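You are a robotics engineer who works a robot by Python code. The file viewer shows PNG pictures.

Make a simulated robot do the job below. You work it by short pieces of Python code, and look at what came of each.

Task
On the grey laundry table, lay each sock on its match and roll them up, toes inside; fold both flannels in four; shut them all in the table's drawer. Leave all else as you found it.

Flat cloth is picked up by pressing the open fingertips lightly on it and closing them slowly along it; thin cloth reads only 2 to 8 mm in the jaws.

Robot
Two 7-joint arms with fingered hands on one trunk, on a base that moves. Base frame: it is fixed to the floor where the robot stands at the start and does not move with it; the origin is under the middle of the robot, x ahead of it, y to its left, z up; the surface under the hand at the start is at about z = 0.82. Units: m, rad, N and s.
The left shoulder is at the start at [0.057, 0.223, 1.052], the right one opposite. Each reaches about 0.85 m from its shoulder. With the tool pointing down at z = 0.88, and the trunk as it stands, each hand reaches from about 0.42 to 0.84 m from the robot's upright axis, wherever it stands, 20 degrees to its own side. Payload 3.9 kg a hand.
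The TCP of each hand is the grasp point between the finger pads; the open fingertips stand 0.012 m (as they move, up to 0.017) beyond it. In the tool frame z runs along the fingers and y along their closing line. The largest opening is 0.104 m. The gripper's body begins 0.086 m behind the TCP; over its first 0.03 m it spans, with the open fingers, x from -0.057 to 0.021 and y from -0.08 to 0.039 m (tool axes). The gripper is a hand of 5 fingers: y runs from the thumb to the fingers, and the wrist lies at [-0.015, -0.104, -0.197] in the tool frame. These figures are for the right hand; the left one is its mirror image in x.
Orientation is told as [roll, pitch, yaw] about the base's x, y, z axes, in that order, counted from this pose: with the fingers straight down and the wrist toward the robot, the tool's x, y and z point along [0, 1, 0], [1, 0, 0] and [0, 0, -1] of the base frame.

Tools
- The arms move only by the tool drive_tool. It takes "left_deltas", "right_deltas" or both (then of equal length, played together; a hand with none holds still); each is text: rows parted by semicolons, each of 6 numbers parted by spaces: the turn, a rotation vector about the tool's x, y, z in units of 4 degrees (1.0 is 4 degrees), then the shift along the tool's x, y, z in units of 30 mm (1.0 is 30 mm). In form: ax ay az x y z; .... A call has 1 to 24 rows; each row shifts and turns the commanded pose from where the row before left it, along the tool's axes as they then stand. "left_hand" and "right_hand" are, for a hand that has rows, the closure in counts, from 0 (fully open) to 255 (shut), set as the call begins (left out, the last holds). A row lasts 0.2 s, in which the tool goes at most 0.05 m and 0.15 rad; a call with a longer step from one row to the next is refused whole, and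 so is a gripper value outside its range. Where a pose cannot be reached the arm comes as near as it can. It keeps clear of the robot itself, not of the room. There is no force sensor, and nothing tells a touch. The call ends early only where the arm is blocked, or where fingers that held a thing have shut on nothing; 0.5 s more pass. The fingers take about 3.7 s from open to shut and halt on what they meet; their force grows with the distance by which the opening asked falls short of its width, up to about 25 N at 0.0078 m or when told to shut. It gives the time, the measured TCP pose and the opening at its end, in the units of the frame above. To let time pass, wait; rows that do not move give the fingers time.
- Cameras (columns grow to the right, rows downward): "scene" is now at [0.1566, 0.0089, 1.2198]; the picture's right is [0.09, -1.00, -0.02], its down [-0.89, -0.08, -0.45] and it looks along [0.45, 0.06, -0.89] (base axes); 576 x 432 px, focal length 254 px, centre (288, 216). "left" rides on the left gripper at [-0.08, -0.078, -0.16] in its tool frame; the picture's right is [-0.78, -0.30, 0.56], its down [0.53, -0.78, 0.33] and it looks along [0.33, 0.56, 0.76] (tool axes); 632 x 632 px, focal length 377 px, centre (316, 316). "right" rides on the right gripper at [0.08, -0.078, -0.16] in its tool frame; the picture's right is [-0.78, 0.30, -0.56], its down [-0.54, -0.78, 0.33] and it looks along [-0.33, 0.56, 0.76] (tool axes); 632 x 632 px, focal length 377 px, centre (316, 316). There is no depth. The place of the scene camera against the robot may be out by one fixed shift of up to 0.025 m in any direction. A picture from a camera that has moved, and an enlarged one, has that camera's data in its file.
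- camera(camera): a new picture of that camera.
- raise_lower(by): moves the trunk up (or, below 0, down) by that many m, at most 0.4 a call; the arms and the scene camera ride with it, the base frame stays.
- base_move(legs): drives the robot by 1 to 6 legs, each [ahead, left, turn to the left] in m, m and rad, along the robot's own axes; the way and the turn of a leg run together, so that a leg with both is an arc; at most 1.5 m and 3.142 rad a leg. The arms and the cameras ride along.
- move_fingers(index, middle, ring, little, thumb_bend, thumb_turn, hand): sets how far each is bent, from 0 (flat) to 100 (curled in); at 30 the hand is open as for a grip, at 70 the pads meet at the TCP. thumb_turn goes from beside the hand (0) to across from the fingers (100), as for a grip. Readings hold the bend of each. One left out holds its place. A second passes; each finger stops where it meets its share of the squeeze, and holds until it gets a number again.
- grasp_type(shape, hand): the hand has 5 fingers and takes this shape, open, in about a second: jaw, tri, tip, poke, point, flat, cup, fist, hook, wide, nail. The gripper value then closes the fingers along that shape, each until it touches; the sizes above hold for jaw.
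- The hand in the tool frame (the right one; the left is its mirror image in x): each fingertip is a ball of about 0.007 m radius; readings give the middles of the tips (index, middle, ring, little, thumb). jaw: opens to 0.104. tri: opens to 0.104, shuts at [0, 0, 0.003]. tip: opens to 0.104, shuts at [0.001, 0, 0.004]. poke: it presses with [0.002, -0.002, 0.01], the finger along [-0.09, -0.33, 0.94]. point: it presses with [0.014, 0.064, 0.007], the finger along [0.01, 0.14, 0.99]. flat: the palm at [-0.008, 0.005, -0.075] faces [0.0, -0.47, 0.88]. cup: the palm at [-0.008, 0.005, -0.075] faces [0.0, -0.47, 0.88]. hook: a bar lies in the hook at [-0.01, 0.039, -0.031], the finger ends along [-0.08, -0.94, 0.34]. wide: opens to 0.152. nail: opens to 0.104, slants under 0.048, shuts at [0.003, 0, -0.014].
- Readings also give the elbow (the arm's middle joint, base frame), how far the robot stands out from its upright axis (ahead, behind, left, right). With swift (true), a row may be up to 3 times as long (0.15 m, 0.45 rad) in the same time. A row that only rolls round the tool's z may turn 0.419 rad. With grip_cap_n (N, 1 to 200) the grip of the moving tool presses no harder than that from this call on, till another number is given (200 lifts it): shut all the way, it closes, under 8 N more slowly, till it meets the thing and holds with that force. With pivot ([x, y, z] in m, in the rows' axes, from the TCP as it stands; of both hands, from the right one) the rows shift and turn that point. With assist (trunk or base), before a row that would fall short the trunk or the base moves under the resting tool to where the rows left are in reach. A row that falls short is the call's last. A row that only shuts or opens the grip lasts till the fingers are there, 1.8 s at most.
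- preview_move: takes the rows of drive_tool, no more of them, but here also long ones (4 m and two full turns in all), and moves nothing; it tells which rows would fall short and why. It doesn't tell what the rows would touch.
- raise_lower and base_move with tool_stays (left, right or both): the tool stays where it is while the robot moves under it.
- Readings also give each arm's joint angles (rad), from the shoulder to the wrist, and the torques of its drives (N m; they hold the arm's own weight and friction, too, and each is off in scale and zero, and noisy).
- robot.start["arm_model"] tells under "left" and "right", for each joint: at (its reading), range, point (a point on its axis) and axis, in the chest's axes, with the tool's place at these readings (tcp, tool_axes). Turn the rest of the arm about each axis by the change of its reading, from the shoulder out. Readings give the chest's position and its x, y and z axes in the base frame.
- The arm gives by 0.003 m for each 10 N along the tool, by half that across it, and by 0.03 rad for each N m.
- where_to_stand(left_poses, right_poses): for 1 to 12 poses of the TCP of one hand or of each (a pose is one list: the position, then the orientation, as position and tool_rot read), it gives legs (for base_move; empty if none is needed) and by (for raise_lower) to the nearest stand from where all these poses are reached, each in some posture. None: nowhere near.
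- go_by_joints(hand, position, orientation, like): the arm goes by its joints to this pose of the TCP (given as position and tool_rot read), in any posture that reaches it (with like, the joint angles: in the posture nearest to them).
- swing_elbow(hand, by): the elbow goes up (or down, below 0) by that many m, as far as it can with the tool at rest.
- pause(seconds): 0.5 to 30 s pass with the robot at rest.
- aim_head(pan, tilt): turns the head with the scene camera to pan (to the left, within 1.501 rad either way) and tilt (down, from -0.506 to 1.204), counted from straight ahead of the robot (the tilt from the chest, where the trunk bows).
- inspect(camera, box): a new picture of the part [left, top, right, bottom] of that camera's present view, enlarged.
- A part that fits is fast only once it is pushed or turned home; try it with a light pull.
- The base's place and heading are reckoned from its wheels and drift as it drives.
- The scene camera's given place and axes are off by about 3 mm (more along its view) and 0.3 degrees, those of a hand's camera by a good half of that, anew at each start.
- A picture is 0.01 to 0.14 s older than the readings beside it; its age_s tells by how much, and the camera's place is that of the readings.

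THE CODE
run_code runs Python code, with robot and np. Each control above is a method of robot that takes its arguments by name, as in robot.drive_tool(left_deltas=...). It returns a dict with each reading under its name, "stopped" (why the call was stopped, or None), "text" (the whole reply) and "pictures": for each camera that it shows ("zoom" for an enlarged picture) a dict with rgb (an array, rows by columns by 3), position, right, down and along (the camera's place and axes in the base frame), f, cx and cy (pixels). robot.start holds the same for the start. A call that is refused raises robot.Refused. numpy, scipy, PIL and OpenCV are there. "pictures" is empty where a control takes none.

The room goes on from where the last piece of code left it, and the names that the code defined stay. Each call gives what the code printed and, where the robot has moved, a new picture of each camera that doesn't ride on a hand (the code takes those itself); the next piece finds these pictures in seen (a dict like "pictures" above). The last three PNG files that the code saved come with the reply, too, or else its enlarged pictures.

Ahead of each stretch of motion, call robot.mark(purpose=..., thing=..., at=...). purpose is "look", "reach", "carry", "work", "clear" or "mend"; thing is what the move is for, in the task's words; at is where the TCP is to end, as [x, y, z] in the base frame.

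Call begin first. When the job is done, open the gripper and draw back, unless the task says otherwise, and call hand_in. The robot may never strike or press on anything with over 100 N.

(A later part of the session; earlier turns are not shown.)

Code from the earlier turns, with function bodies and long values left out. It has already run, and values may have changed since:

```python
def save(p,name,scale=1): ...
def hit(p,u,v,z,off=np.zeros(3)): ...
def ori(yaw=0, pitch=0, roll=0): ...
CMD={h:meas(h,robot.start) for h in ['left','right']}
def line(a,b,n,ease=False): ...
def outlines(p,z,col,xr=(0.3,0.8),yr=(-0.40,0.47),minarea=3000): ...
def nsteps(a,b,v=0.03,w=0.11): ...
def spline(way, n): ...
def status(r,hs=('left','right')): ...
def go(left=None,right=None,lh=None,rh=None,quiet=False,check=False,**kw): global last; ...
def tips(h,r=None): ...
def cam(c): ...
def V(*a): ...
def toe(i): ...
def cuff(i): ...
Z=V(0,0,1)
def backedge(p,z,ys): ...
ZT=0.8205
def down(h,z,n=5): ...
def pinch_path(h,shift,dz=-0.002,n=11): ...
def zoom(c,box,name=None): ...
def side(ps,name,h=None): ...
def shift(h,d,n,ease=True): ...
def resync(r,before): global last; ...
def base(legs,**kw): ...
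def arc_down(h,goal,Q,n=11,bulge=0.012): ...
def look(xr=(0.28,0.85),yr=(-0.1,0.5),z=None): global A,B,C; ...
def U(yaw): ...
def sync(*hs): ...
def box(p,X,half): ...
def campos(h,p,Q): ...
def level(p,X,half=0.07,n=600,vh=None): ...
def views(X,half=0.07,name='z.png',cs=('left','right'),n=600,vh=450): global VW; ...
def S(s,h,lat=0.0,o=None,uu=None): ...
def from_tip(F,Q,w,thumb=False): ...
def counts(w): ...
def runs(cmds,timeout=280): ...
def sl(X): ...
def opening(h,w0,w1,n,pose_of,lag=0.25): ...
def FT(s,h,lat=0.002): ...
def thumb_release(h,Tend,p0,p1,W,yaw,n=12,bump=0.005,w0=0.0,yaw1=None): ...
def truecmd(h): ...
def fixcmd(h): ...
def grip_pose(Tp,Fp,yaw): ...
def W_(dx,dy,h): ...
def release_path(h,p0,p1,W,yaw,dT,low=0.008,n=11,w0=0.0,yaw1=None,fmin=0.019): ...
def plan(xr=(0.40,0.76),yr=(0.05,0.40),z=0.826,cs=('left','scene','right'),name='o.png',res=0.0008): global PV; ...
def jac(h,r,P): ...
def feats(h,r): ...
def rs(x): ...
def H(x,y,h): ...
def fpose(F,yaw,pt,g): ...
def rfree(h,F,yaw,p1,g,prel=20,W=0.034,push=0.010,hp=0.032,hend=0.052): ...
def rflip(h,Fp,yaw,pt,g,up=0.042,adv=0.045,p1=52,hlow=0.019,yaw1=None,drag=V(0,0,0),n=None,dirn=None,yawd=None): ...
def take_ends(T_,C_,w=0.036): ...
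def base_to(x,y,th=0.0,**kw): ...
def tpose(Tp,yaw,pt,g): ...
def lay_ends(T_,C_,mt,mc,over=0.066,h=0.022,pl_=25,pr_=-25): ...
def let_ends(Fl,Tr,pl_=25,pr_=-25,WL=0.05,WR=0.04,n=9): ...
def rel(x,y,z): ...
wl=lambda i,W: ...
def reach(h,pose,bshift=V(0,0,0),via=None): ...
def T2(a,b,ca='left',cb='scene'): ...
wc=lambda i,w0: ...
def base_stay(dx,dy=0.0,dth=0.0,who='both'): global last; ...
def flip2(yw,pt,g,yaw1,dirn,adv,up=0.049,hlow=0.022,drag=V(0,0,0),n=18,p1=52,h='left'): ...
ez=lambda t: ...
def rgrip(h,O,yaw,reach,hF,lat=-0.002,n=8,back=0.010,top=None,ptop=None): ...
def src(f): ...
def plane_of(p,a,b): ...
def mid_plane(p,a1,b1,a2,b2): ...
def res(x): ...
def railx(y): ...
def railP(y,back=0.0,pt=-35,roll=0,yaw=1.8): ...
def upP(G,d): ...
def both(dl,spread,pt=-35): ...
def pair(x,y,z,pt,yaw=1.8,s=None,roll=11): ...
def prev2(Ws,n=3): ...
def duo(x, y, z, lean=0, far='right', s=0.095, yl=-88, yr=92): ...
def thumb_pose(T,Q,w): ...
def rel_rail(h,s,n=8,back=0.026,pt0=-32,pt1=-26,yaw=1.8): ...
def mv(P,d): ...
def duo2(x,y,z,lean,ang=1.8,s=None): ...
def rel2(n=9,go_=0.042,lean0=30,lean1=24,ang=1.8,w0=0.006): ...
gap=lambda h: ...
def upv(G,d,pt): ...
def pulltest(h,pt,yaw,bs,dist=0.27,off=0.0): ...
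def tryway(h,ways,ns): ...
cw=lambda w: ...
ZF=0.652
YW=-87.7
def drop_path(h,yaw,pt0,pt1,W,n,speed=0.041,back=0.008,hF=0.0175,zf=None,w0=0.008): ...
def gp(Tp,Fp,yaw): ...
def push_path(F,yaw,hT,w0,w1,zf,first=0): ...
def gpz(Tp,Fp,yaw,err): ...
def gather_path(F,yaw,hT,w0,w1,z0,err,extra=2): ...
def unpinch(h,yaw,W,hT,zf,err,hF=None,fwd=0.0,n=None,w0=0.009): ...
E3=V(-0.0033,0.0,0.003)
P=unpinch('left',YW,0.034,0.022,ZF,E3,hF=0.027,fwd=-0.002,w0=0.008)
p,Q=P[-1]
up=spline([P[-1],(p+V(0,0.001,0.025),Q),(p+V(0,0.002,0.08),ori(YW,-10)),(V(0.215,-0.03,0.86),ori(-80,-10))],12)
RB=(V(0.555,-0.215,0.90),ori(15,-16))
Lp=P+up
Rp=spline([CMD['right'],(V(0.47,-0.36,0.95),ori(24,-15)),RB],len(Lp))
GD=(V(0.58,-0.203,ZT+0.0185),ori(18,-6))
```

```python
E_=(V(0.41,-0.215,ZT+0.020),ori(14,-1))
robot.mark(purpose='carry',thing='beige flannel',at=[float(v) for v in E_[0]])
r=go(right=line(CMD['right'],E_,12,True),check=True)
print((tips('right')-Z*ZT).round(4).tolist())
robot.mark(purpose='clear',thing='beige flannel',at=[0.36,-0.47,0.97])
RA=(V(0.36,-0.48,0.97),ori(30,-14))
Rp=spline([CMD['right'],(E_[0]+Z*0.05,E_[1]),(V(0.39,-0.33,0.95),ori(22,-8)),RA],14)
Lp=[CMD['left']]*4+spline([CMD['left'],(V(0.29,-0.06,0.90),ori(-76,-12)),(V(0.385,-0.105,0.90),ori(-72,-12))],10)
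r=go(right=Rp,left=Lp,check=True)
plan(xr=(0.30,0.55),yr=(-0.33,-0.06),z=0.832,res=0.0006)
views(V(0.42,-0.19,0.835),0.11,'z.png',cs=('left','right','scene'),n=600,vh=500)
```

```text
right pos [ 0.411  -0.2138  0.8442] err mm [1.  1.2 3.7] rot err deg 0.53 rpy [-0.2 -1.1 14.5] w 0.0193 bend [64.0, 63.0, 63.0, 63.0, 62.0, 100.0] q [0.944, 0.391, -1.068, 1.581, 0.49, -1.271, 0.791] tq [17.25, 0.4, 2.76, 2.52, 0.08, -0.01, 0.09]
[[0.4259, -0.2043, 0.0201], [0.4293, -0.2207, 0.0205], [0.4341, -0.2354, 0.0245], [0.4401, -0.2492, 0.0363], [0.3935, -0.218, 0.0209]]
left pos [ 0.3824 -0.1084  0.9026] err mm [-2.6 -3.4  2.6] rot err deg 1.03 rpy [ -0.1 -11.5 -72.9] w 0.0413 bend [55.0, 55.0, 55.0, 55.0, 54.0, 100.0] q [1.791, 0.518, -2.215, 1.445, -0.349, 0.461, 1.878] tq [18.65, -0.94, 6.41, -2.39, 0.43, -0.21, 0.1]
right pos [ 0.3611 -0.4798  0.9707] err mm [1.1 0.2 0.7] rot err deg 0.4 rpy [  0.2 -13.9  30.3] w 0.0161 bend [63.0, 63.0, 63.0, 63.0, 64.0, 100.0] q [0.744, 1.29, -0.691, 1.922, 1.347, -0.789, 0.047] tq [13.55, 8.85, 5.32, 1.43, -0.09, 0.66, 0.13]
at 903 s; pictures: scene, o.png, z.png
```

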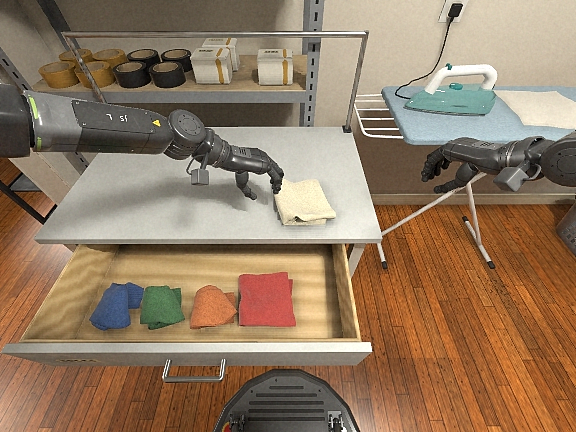

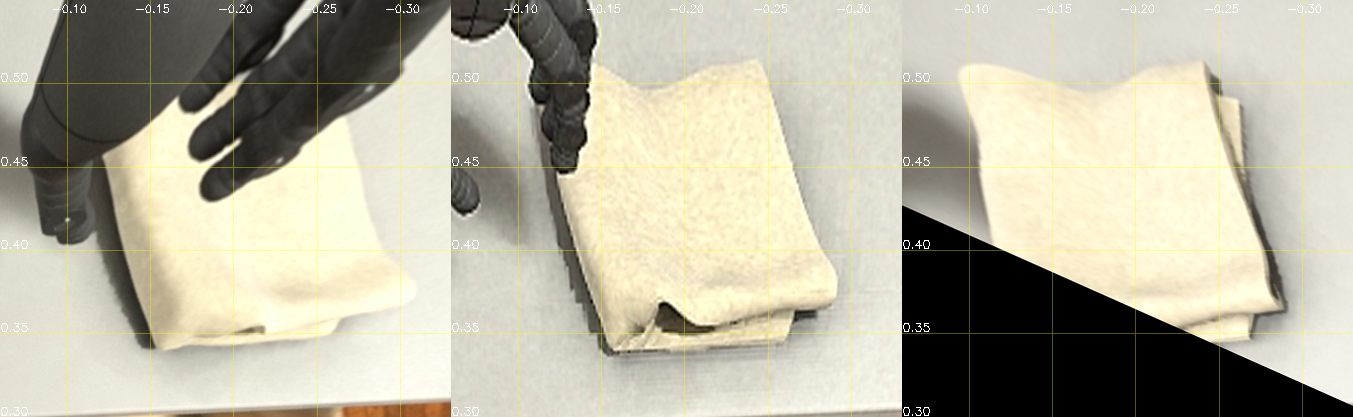

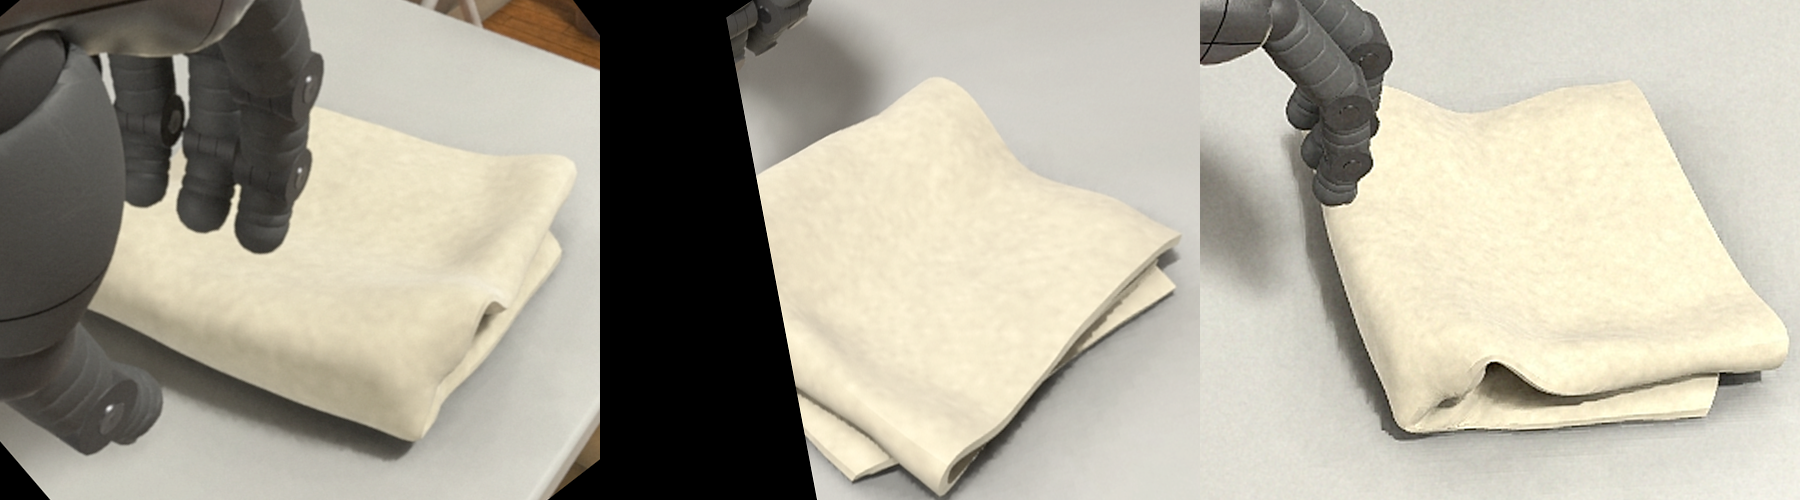

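```python
O=V(0.4175,-0.128,ZT); yg=-76; ug=U(yg); vg=U(yg+90)
E2=V(-0.003,-0.003,0.0025)
Tp=O-ug*0.014-vg*0.004+Z*0.0085; Fp=O+ug*0.036-vg*0.004+Z*0.019
G0,w0,pt=gpz(Tp,Fp,yg,E2); print(w0,pt,G0[0])
robot.mark(purpose='reach',thing='beige flannel',at=[float(v) for v in G0[0]])
r=go(left=spline([CMD['left'],(G0[0]+Z*0.035,G0[1]),G0],8),lh=counts(w0),check=True)
print((tips('left')-Z*ZT).round(4).tolist())
views(V(0.42,-0.17,0.835),0.11,'z.png',cs=('left','right','scene'),n=600,vh=500)
```

```text
0.037090605790105924 -11.859779120948042 [ 0.41910594 -0.135943    0.83517529]
left pos [ 0.4162 -0.1391  0.8402] err mm [-2.9 -3.2  5. ] rot err deg 0.73 rpy [  0.  -12.  -76.7] w 0.0367 bend [56.0, 56.0, 56.0, 56.0, 56.0, 100.0] q [1.559, 0.356, -2.098, 1.098, -0.326, 0.593, 1.719] tq [17.51, -0.98, 4.51, -2.3, 0.2, 0.01, 0.02]
[[0.4166, -0.1652, 0.0212], [0.4331, -0.1614, 0.0225], [0.4493, -0.1579, 0.0247], [0.4636, -0.1527, 0.0378], [0.4101, -0.1138, 0.0111]]
at 905 s; pictures: scene, z.png
```

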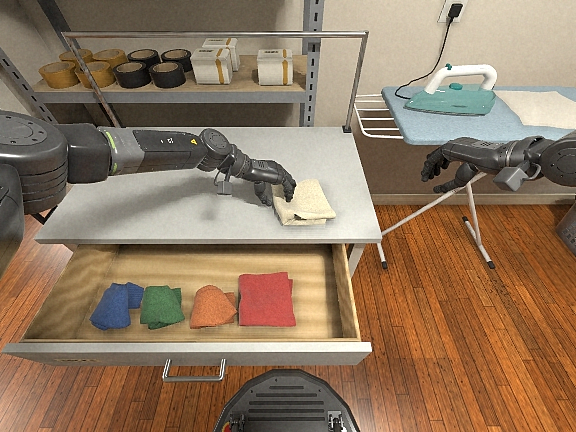

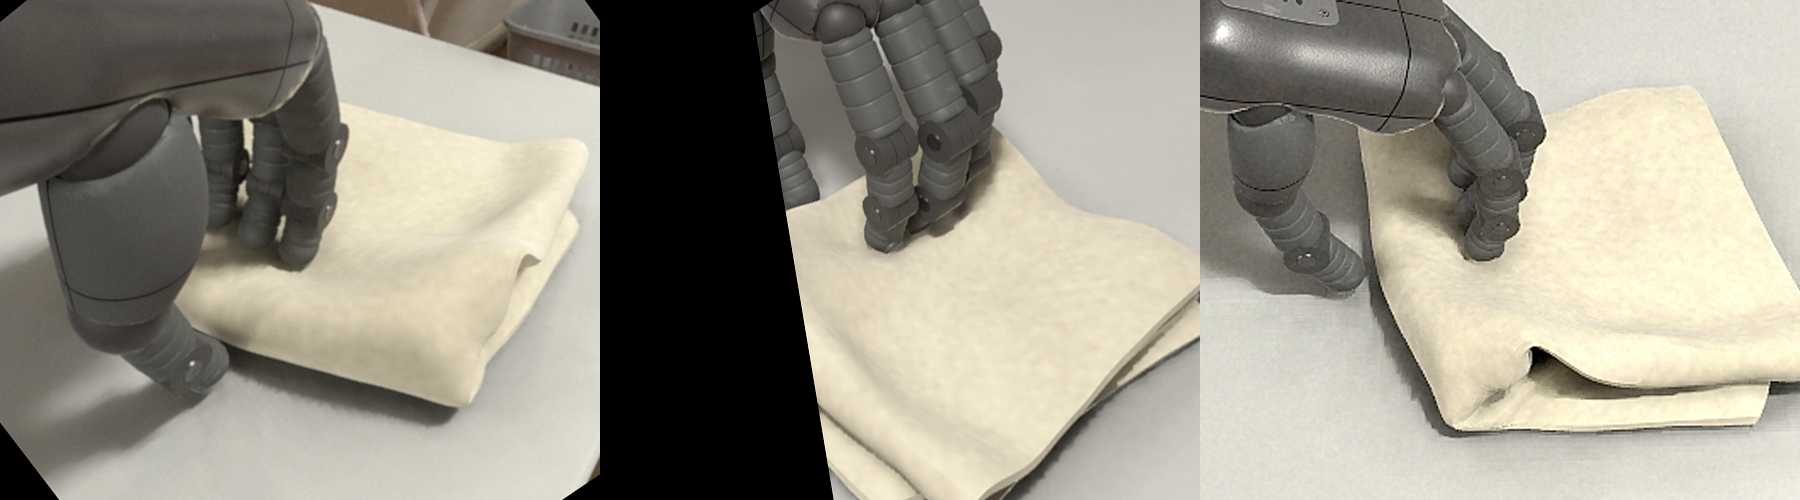

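```python
Fp[2]=ZT+0.0205
P=gather_path(Fp,yg,0.0082,0.037,0.012,ZT,E2)
r=go(left=P,lh=255,grip_cap_n=12,check=True)
print((tips('left')-Z*ZT).round(4).tolist(),gap('left'))
views(V(0.42,-0.17,0.835),0.11,'z0.png',cs=('left','right','scene'),n=600,vh=500)
assert gap('left')>0.007
robot.mark(purpose='carry',thing='beige flannel',at=[0.21,-0.19,0.68])
p,Q=CMD['left']
Lp=spline([CMD['left'],(p+V(0,0.003,0.03),Q),(p+V(-0.008,-0.005,0.09),ori(-79,-25)),(V(0.38,-0.18,0.966),ori(-83,-25)),(V(0.28,-0.225,0.968),ori(YW,-25)),(V(0.215,-0.245,0.94),ori(YW,-25)),(V(0.21,-0.25,0.85),ori(YW,-25))],24)
r=go(left=Lp,check=True)
print(gap('left'))
views(CMD['left'][0]-Z*0.06,0.12,'z.png',cs=('left','scene'),n=650,vh=600)
```

```text
left pos [ 0.419  -0.1516  0.8419] err mm [-3.1 -3.7  6. ] rot err deg 0.68 rpy [  0.2 -28.  -76.7] w 0.0 bend [68.0, 70.0, 71.0, 72.0, 70.0, 100.0] q [1.337, 0.435, -1.808, 1.047, -0.218, 0.656, 1.426] tq [15.48, 0.75, 3.38, -1.43, -0.16, -0.04, 0.04]
[[0.4144, -0.1606, 0.0208], [0.4319, -0.1572, 0.0203], [0.448, -0.1481, 0.022], [0.4595, -0.1376, 0.0333], [0.4179, -0.1412, 0.0113]] 0.006399999999999998
Traceback (most recent call last):
  File "code275", line 6, in <module>
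    assert gap('left')>0.007
           ^^^^^^^^^^^^^^^^^
AssertionError
at 907 s; pictures: scene, z0.png
```

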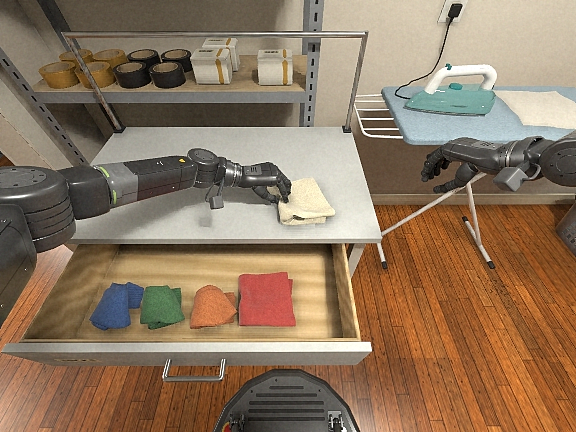

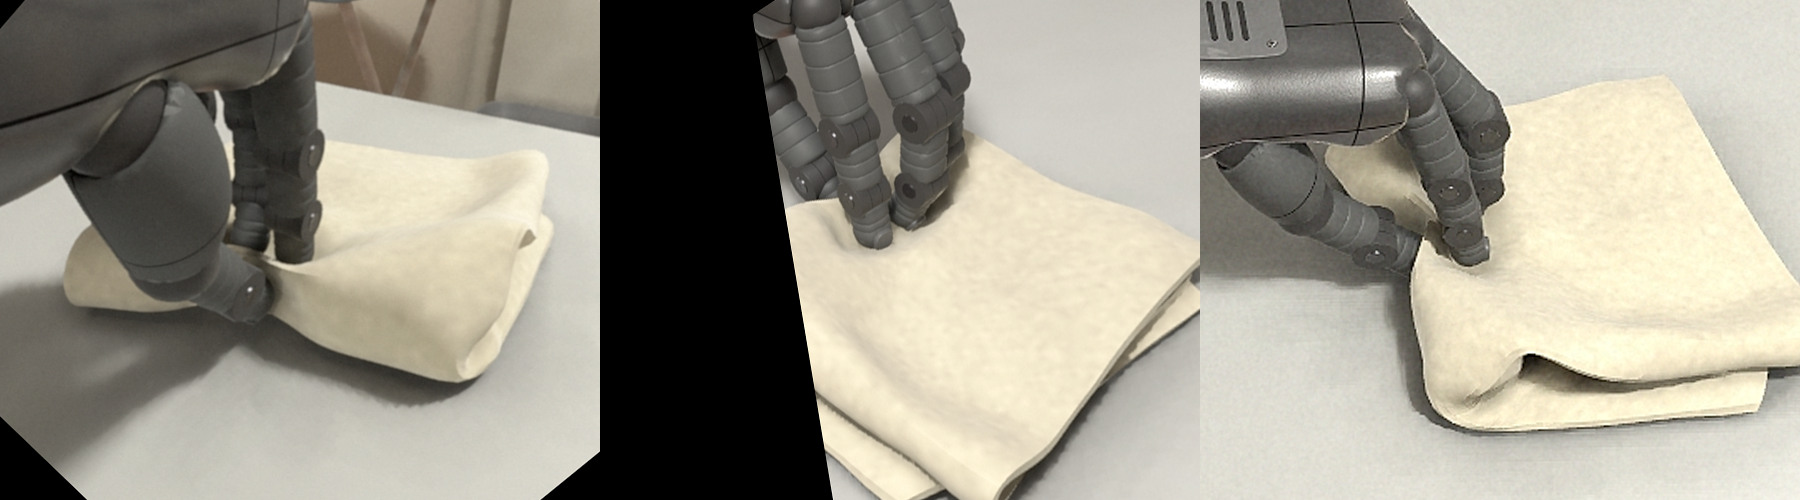

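```python
robot.mark(purpose='carry',thing='beige flannel',at=[0.21,-0.19,0.68])
p,Q=CMD['left']
Lp=spline([CMD['left'],(p+V(0,0.004,0.03),Q),(p+V(-0.008,0.002,0.09),ori(-79,-27))],9)
r=go(left=Lp,check=True)
print(gap('left'),r['left_fingertips'])
views(CMD['left'][0]-Z*0.04,0.11,'z.png',cs=('left','right','scene'),n=600,vh=560)
```

```text
left pos [ 0.411  -0.149   0.9284] err mm [-3.1 -3.1  2.5] rot err deg 0.84 rpy [  0.1 -26.5 -79.7] w 0.0 bend [68.0, 70.0, 72.0, 72.0, 70.0, 100.0] q [1.553, 0.503, -1.881, 1.218, -0.253, 0.674, 1.604] tq [19.43, -0.61, 6.93, -1.68, 0.76, 0.12, 0.07]
0.0037 [[-0.0068, 0.0067, 0.0054], [0.0111, 0.006, 0.0054], [0.0267, -0.0007, -0.0008], [0.0427, 0.0018, -0.0123], [0.0006, -0.0117, 0.0044]]
at 910 s; pictures: scene, z.png
```

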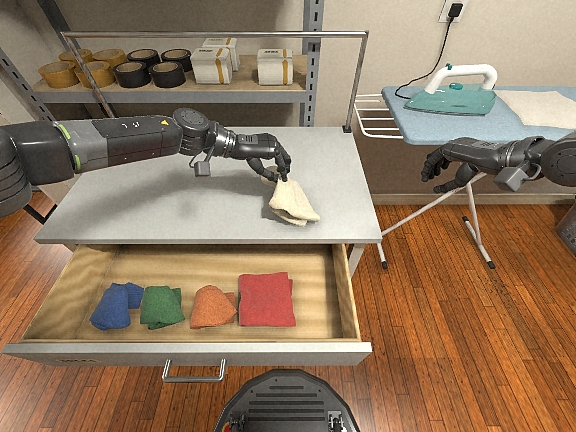

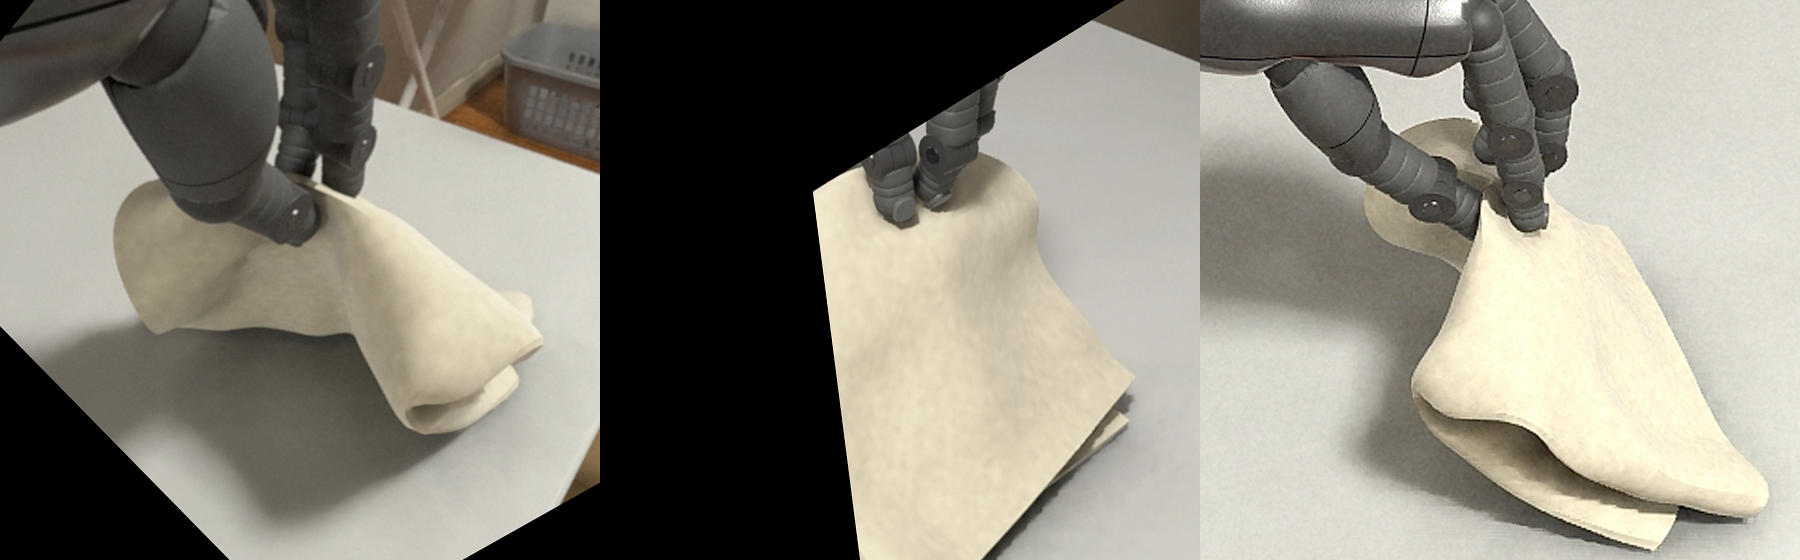

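```python
robot.mark(purpose='mend',thing='beige flannel',at=[0.415,-0.115,0.84])
p,Q=CMD['left']
Lp=spline([CMD['left'],(V(0.414,-0.122,0.885),ori(-79,-27)),(V(0.415,-0.112,ZT+0.021),ori(-79,-22))],8)
r=go(left=Lp,check=True)
print((tips('left')-Z*ZT).round(4).tolist())
E3=V(-0.003,-0.003,0.0025)
P=unpinch('left',-79,0.058,0.016,ZT,E3,hF=0.036,fwd=0.033,w0=0.004)
r=go(left=P,lh=counts(0.058),check=True)
print((tips('left')-Z*ZT).round(4).tolist())
views(V(0.42,-0.15,0.835),0.11,'z.png',cs=('left','right','scene'),n=600,vh=520)
plan(xr=(0.30,0.55),yr=(-0.30,-0.03),z=0.832,res=0.0006)
```

```text
left pos [ 0.4128 -0.1147  0.8469] err mm [-2.2 -2.7  5.4] rot err deg 0.72 rpy [  0.1 -21.7 -79.7] w 0.0 bend [68.0, 70.0, 72.0, 72.0, 70.0, 100.0] q [1.428, 0.475, -1.899, 1.068, -0.286, 0.728, 1.508] tq [16.68, -0.9, 4.43, -1.29, 0.16, 0.1, 0.0]
[[0.4076, -0.124, 0.0238], [0.4243, -0.1184, 0.0246], [0.4389, -0.109, 0.0269], [0.4543, -0.1042, 0.0386], [0.4117, -0.1055, 0.018]]
left pos [ 0.4138 -0.1186  0.8506] err mm [-2.7 -2.9  2.8] rot err deg 0.82 rpy [  0.2 -15.5 -79.6] w 0.0565 bend [48.0, 48.0, 48.0, 48.0, 49.0, 100.0] q [1.517, 0.435, -2.0, 1.098, -0.344, 0.686, 1.63] tq [20.28, -0.57, 5.9, -1.45, 0.57, -0.06, 0.13]
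[[0.4148, -0.1543, 0.0351], [0.431, -0.1509, 0.0359], [0.4468, -0.1482, 0.039], [0.4628, -0.1443, 0.0524], [0.407, -0.084, 0.0169]]
at 914 s; pictures: scene, z.png, o.png
```

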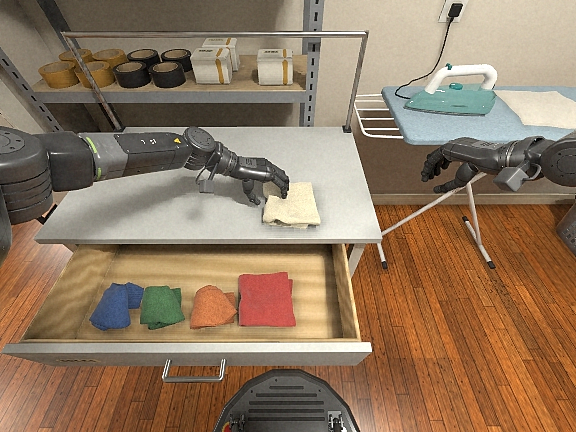

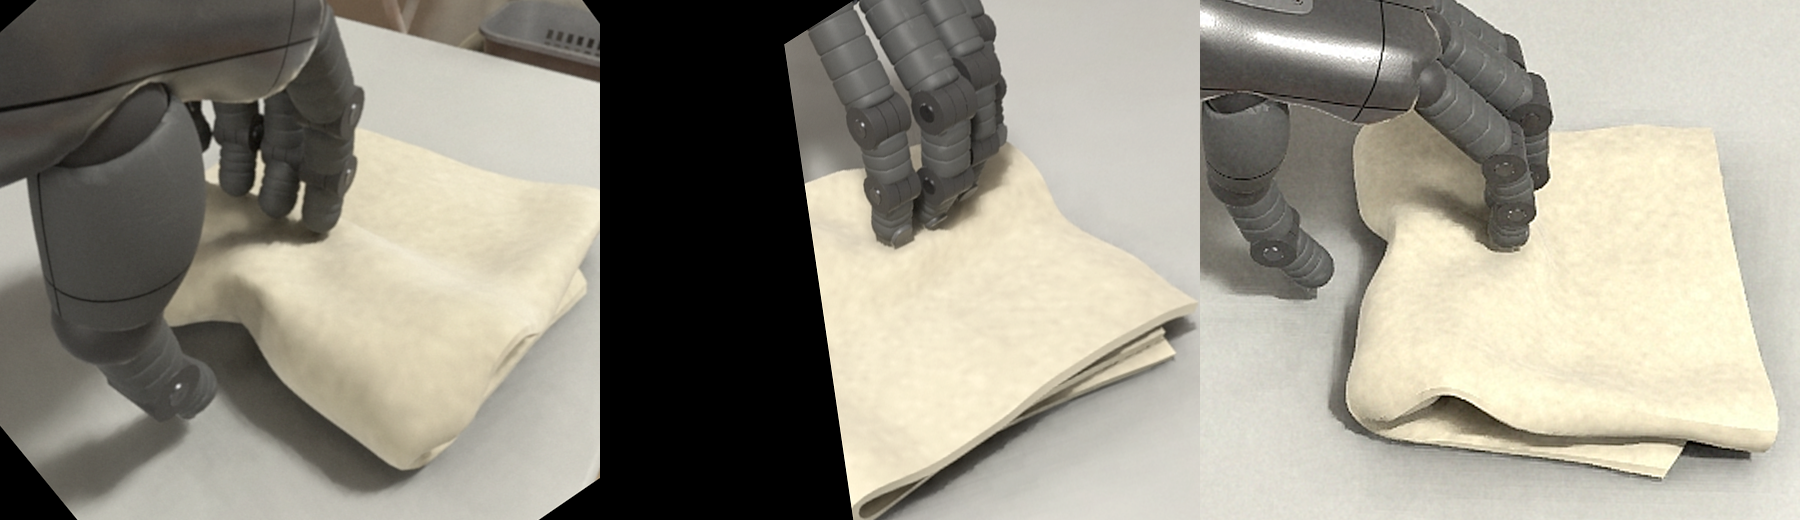

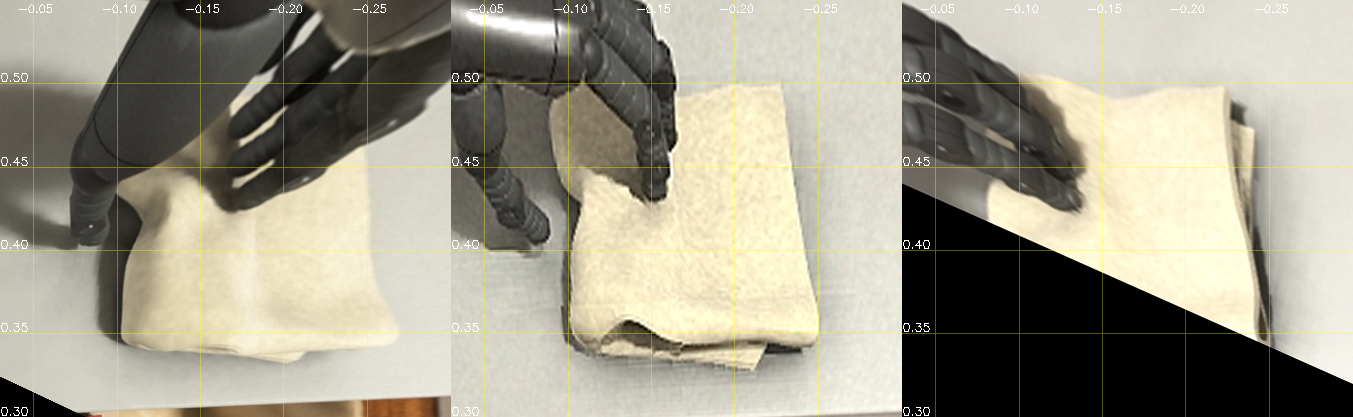

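```python
yg=-84
Tp=V(0.408,-0.086,ZT+0.0085); Fp=Tp+U(yg)*0.072; Fp[2]=ZT+0.0185
G0,w0,pt=gpz(Tp,Fp,yg,E3); print(w0,pt)
robot.mark(purpose='mend',thing='beige flannel',at=[float(v) for v in G0[0]])
r=go(left=line(CMD['left'],G0,4,True),lh=counts(w0),check=True)
print((tips('left')-Z*ZT).round(4).tolist())
P=gather_path(Fp,yg,0.0082,w0,0.014,ZT,E3)
r=go(left=P,lh=255,grip_cap_n=12,check=True)
print((tips('left')-Z*ZT).round(4).tolist(),gap('left'))
views(V(0.42,-0.16,0.835),0.11,'z0.png',cs=('left','right','scene'),n=600,vh=500)
```

```text
0.058691127381545014 -7.907162702958461
left pos [ 0.4131 -0.1221  0.8401] err mm [-1.6 -3.8  5.1] rot err deg 0.73 rpy [ -0.2  -7.9 -84.7] w 0.057 bend [48.0, 48.0, 47.0, 48.0, 49.0, 100.0] q [1.555, 0.326, -2.082, 0.995, -0.4, 0.784, 1.679] tq [18.57, 0.01, 3.74, -1.83, 0.03, 0.12, 0.02]
[[0.4109, -0.1581, 0.0199], [0.4274, -0.1563, 0.0206], [0.4442, -0.1575, 0.0244], [0.46, -0.1548, 0.0369], [0.4093, -0.0856, 0.0112]]
left pos [ 0.4152 -0.1449  0.842 ] err mm [-1.8 -4.7  6.9] rot err deg 0.87 rpy [ -0.1 -21.4 -84.8] w 0.0084 bend [66.0, 68.0, 69.0, 71.0, 62.0, 100.0] q [1.407, 0.36, -1.89, 0.927, -0.291, 0.833, 1.48] tq [15.6, 0.8, 2.49, -1.77, -0.4, 0.1, 0.03]
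[[0.4104, -0.1558, 0.0199], [0.4272, -0.1549, 0.0215], [0.4434, -0.1501, 0.0238], [0.457, -0.1405, 0.034], [0.4125, -0.1272, 0.0105]] 0.0157
at 919 s; pictures: scene, z0.png
```

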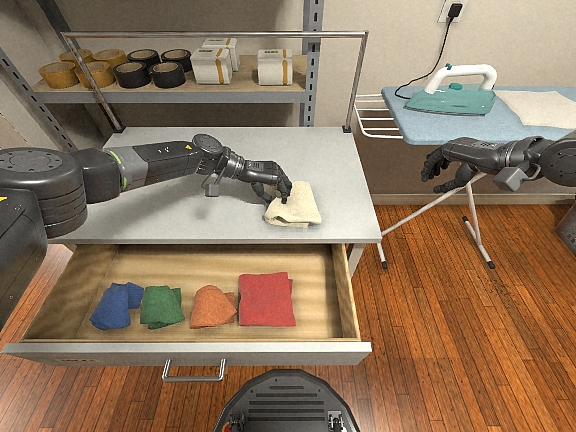

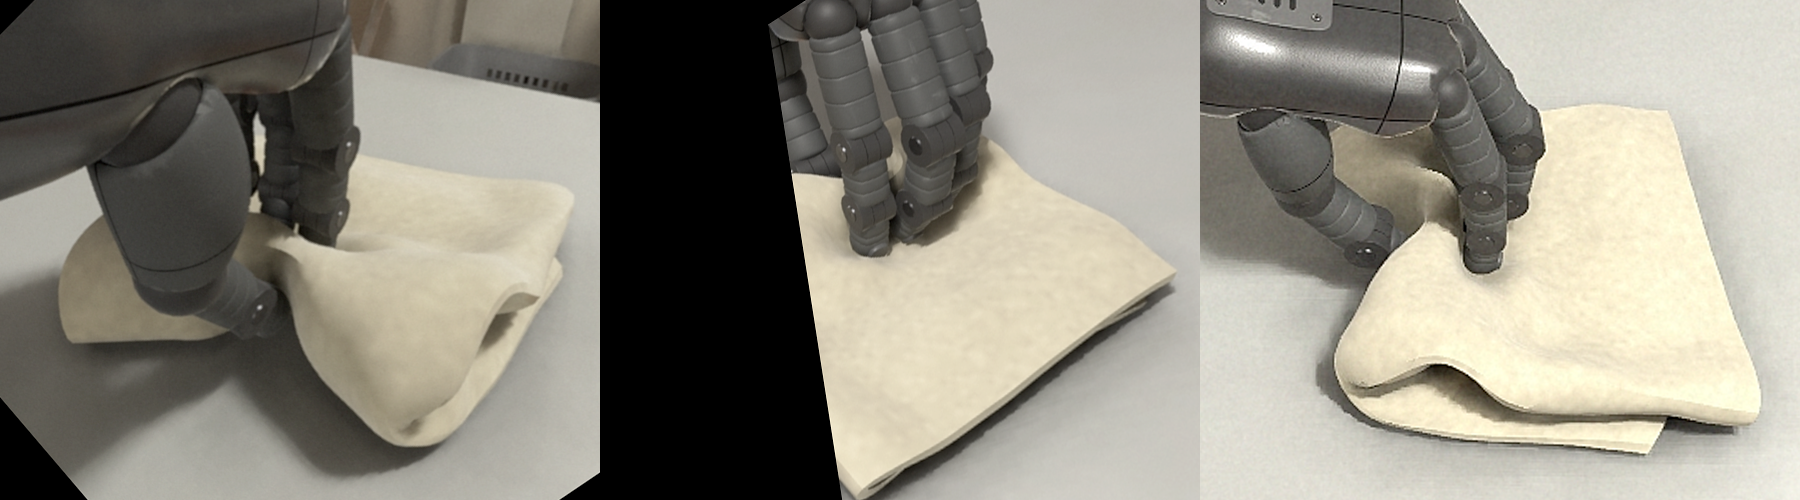

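```python
robot.mark(purpose='carry',thing='beige flannel',at=[0.21,-0.19,0.68])
p,Q=CMD['left']
Lp=spline([CMD['left'],(p+V(0,0.002,0.03),Q),(p+V(-0.008,-0.005,0.09),ori(-85,-25)),(V(0.38,-0.185,0.966),ori(-86,-25)),(V(0.28,-0.23,0.97),ori(YW,-25)),(V(0.215,-0.25,0.94),ori(YW,-25)),(V(0.21,-0.262,0.86),ori(YW,-25)),(V(0.21,-0.278,0.83),ori(YW,-25))],24)
r=go(left=Lp,check=True)
print(gap('left'))
views(CMD['left'][0]-Z*0.06,0.12,'z.png',cs=('left','scene'),n=650,vh=600)
```

```text
left pos [ 0.2056 -0.2793  0.8326] err mm [-4.4 -1.3  2.6] rot err deg 0.6 rpy [ -0.2 -24.8 -88.2] w 0.0016 bend [67.0, 70.0, 71.0, 72.0, 65.0, 100.0] q [1.426, 0.386, -2.039, 1.765, -0.442, 0.079, 1.676] tq [16.7, -0.37, 6.45, 1.01, 0.09, -0.11, 0.07]
0.010299999999999998
at 924 s; pictures: scene, z.png
```

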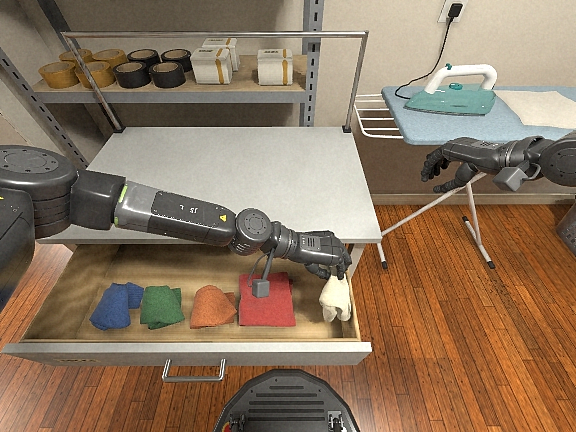

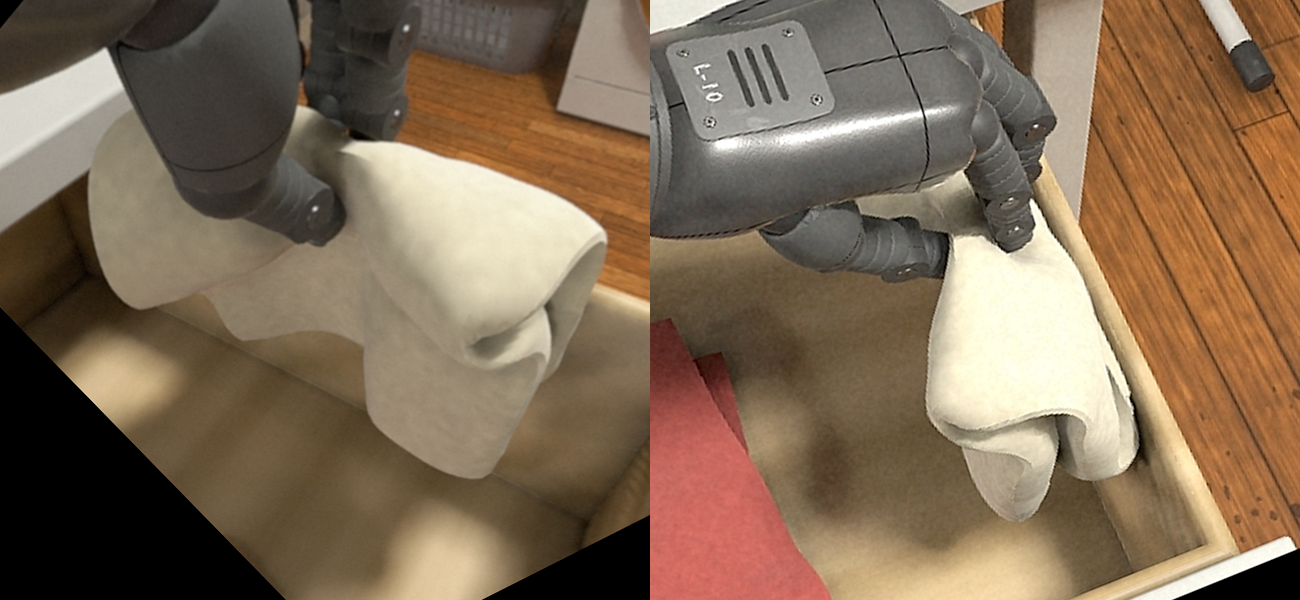

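```python
print('bottom near',T2((478,478),(370,520)))
print('spine near',T2((478,355),(285,425)))
for nm,uv in (('far low',(245,340)),('mid low',(340,335)),('far spine',(135,308)),('near low 2',(372,415))):
    print(nm,[hit(VW['left'],*uv,z).round(3).tolist() for z in (0.70,0.73,0.78)])
```

```text
bottom near (array([ 0.13720585, -0.26979027,  0.72504174]), [np.float64(0.0012698843359268748), np.float64(0.0012698843359268271)])
spine near (array([ 0.14441557, -0.24113531,  0.82694953]), [np.float64(0.002219068859542442), np.float64(0.002219068859542442)])
far low [[0.263, -0.288, 0.7], [0.246, -0.27, 0.73], [0.217, -0.241, 0.78]]
mid low [[0.226, -0.316, 0.7], [0.213, -0.295, 0.73], [0.192, -0.26, 0.78]]
far spine [[0.323, -0.273, 0.7], [0.298, -0.257, 0.73], [0.258, -0.231, 0.78]]
near low 2 [[0.19, -0.285, 0.7], [0.181, -0.268, 0.73], [0.168, -0.239, 0.78]]
at 924 s; pictures: none, as the robot has not moved
```

```python
W=[(V(0.21,-0.279,0.798),ori(YW,-27)),(V(0.21,-0.266,0.777),ori(YW,-30)),(V(0.21,-0.243,0.760),ori(YW,-30)),(V(0.21,-0.213,0.739),ori(YW,-29)),(V(0.21,-0.188,0.711),ori(YW,-26)),(V(0.21,-0.174,ZF+0.034),ori(YW,-20))]
r=go(left=spline([CMD['left']]+W,16),check=True)
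print((tips('left')-Z*ZF).round(4).tolist(),gap('left'))
views(V(0.21,-0.22,0.665),0.12,'z.png',cs=('left','scene'),n=700,vh=650)
```

```text
left pos [ 0.2063 -0.1744  0.6905] err mm [-3.7 -0.4  4.5] rot err deg 0.87 rpy [ -0.2 -19.5 -88.3] w 0.0 bend [67.0, 70.0, 71.0, 72.0, 65.0, 100.0] q [1.04, 0.552, -1.881, 1.492, -0.606, 0.333, 1.433] tq [14.46, 1.02, 4.22, 0.58, 0.06, 0.02, 0.05]
[[0.1996, -0.181, 0.0356], [0.2177, -0.1809, 0.0364], [0.2341, -0.178, 0.0392], [0.2501, -0.1711, 0.0502], [0.2031, -0.1599, 0.0292]] 0.007899999999999999
at 928 s; pictures: scene, z.png
```

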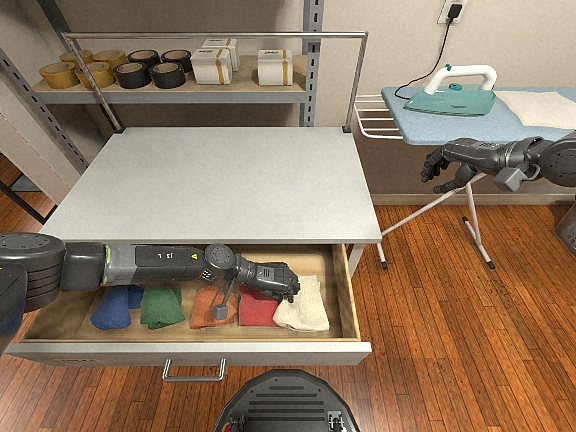

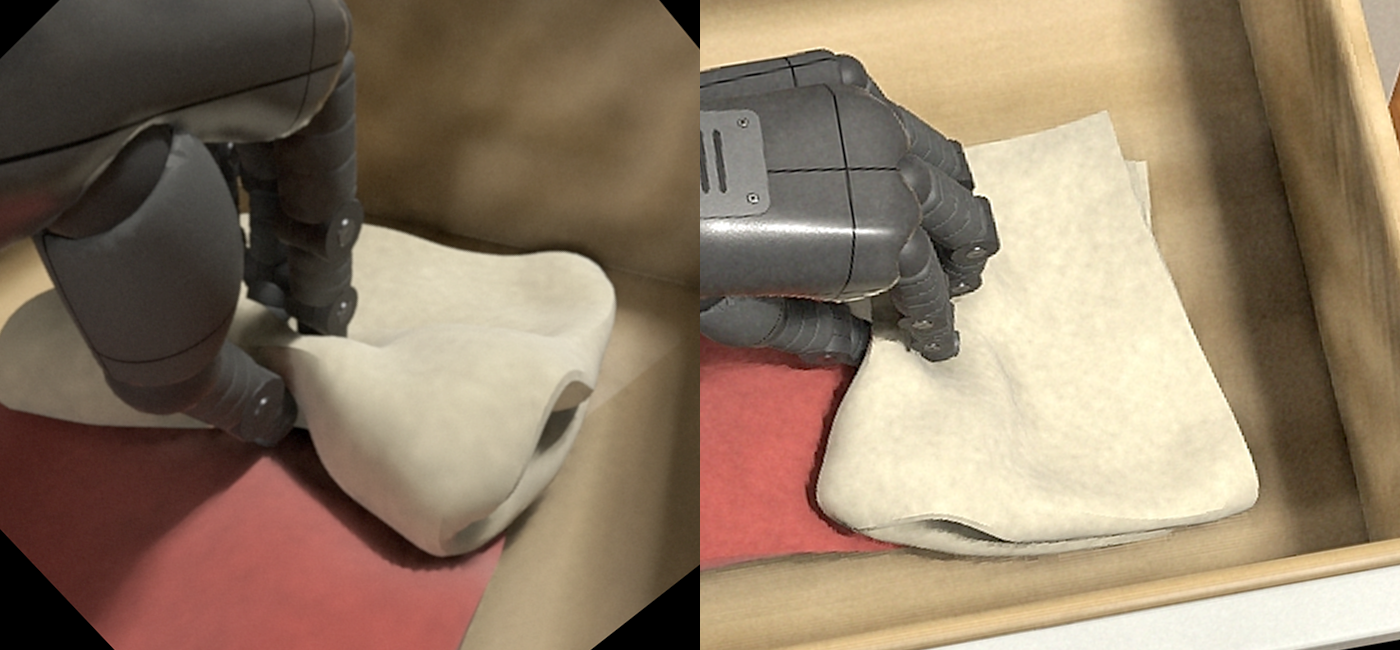

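```python
robot.mark(purpose='carry',thing='beige flannel',at=[0.21,-0.2,0.684])
r=go(left=shift('left',(0.001,-0.026,-0.002),4))
print((tips('left')-Z*ZF).round(4).tolist(),gap('left'))
robot.mark(purpose='clear',thing='beige flannel',at=[0.2,-0.13,0.86])
E3=V(-0.0035,-0.0004,0.003)
r=go(left=shift('left',(0,0,0.002),1),quiet=True)
P=unpinch('left',YW,0.046,0.029,ZF,E3,hF=0.036,fwd=0.002,w0=0.008)
p,Q=P[-1]
up=spline([P[-1],(p+V(0,0.002,0.025),Q),(p+V(-0.005,0.008,0.08),ori(YW,-10)),(V(0.185,-0.14,0.86),ori(-74,-12))],11)
r=go(left=P+up,lh=counts(0.046),check=True)
views(V(0.21,-0.22,0.665),0.12,'z.png',cs=('left','scene'),n=700,vh=600)
plan(xr=(0.08,0.33),yr=(-0.33,0.02),z=0.664,cs=('left','scene'),res=0.0005)
```

```text
left pos [ 0.207  -0.1997  0.6874] err mm [-4.   0.3  3.4] rot err deg 1.01 rpy [ -0.3 -19.3 -88.3] w 0.0 bend [67.0, 70.0, 71.0, 72.0, 65.0, 100.0] q [1.051, 0.482, -1.906, 1.464, -0.604, 0.293, 1.463] tq [14.66, -0.49, 5.37, 1.8, 0.29, 0.08, 0.08]
[[0.2003, -0.2063, 0.0325], [0.2184, -0.2062, 0.0333], [0.2348, -0.2033, 0.0361], [0.2508, -0.1964, 0.0471], [0.2037, -0.1852, 0.0262]] 0.007899999999999999
left pos [ 0.1817 -0.1413  0.8637] err mm [-3.3 -1.3  3.7] rot err deg 0.63 rpy [  0.  -11.8 -74.6] w 0.0459 bend [52.0, 52.0, 52.0, 52.0, 53.0, 100.0] q [1.915, 0.548, -2.503, 2.176, -0.431, -0.195, 1.937] tq [14.45, -1.69, 5.1, -0.4, -0.1, -0.17, 0.06]
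at 934 s; pictures: scene, z.png, o.png
```

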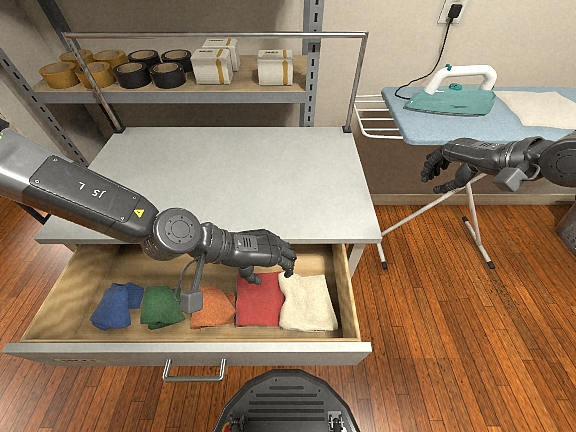

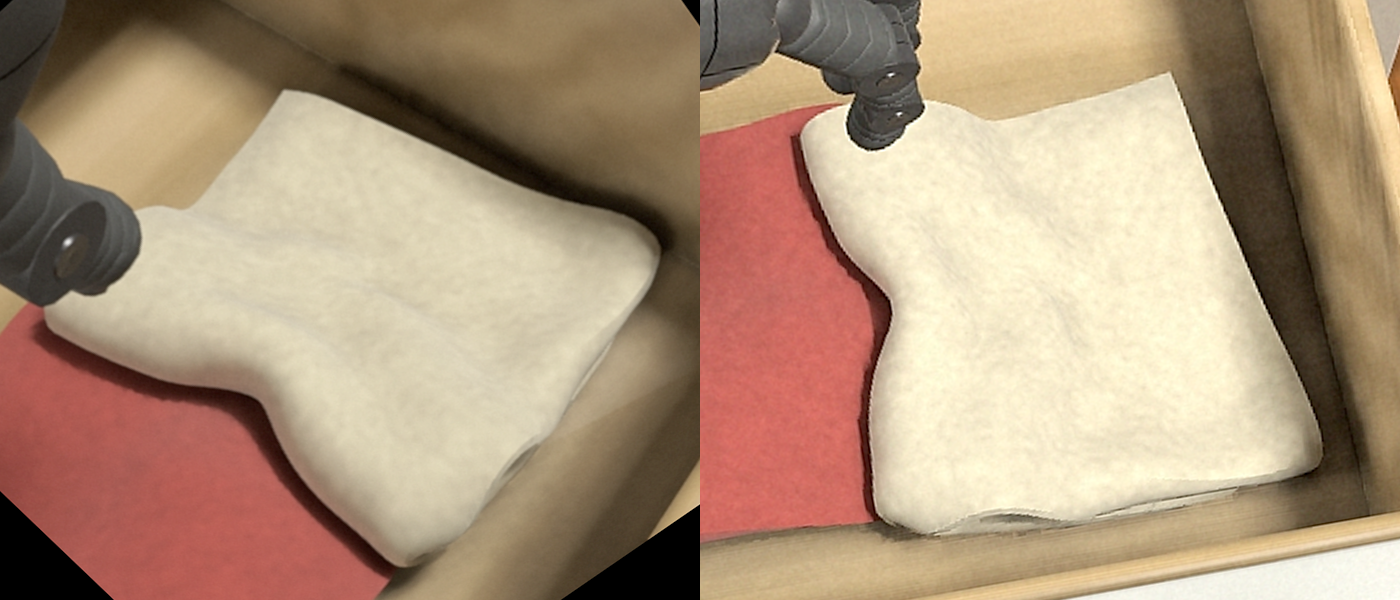

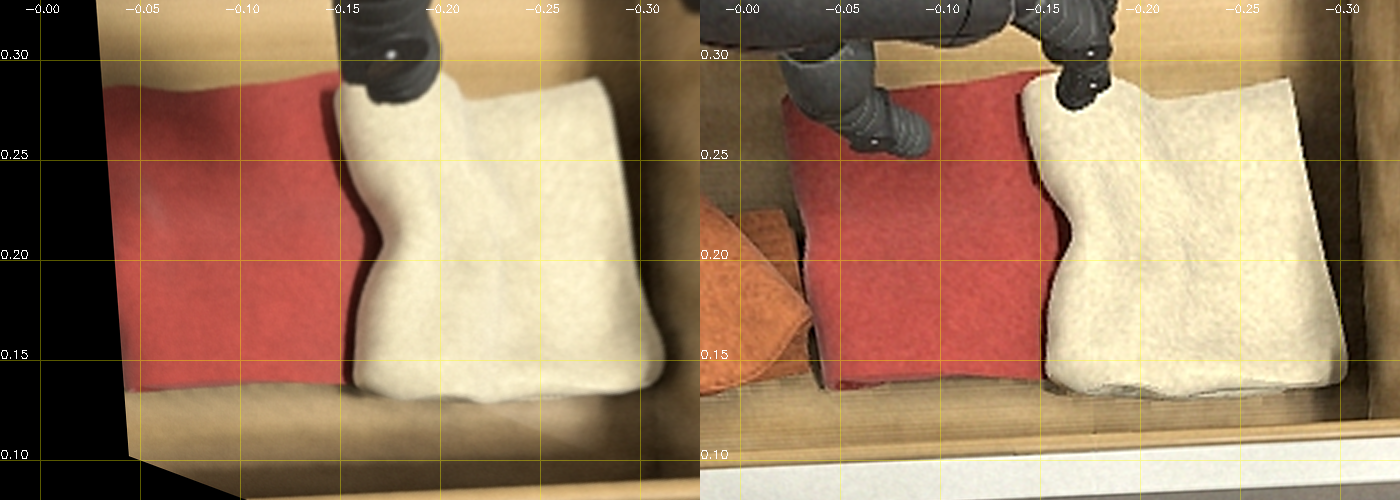

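```python
za=zoom('scene',(228,290,324,345)); save(za,'za.png',2)
zb=zoom('scene',(80,268,245,345)); save(zb,'zb.png',2)
pl=cam('left'); pr=cam('right'); side([pl,pr],'h.png')
```

```text
at 934 s; pictures: za.png, zb.png, h.png
```

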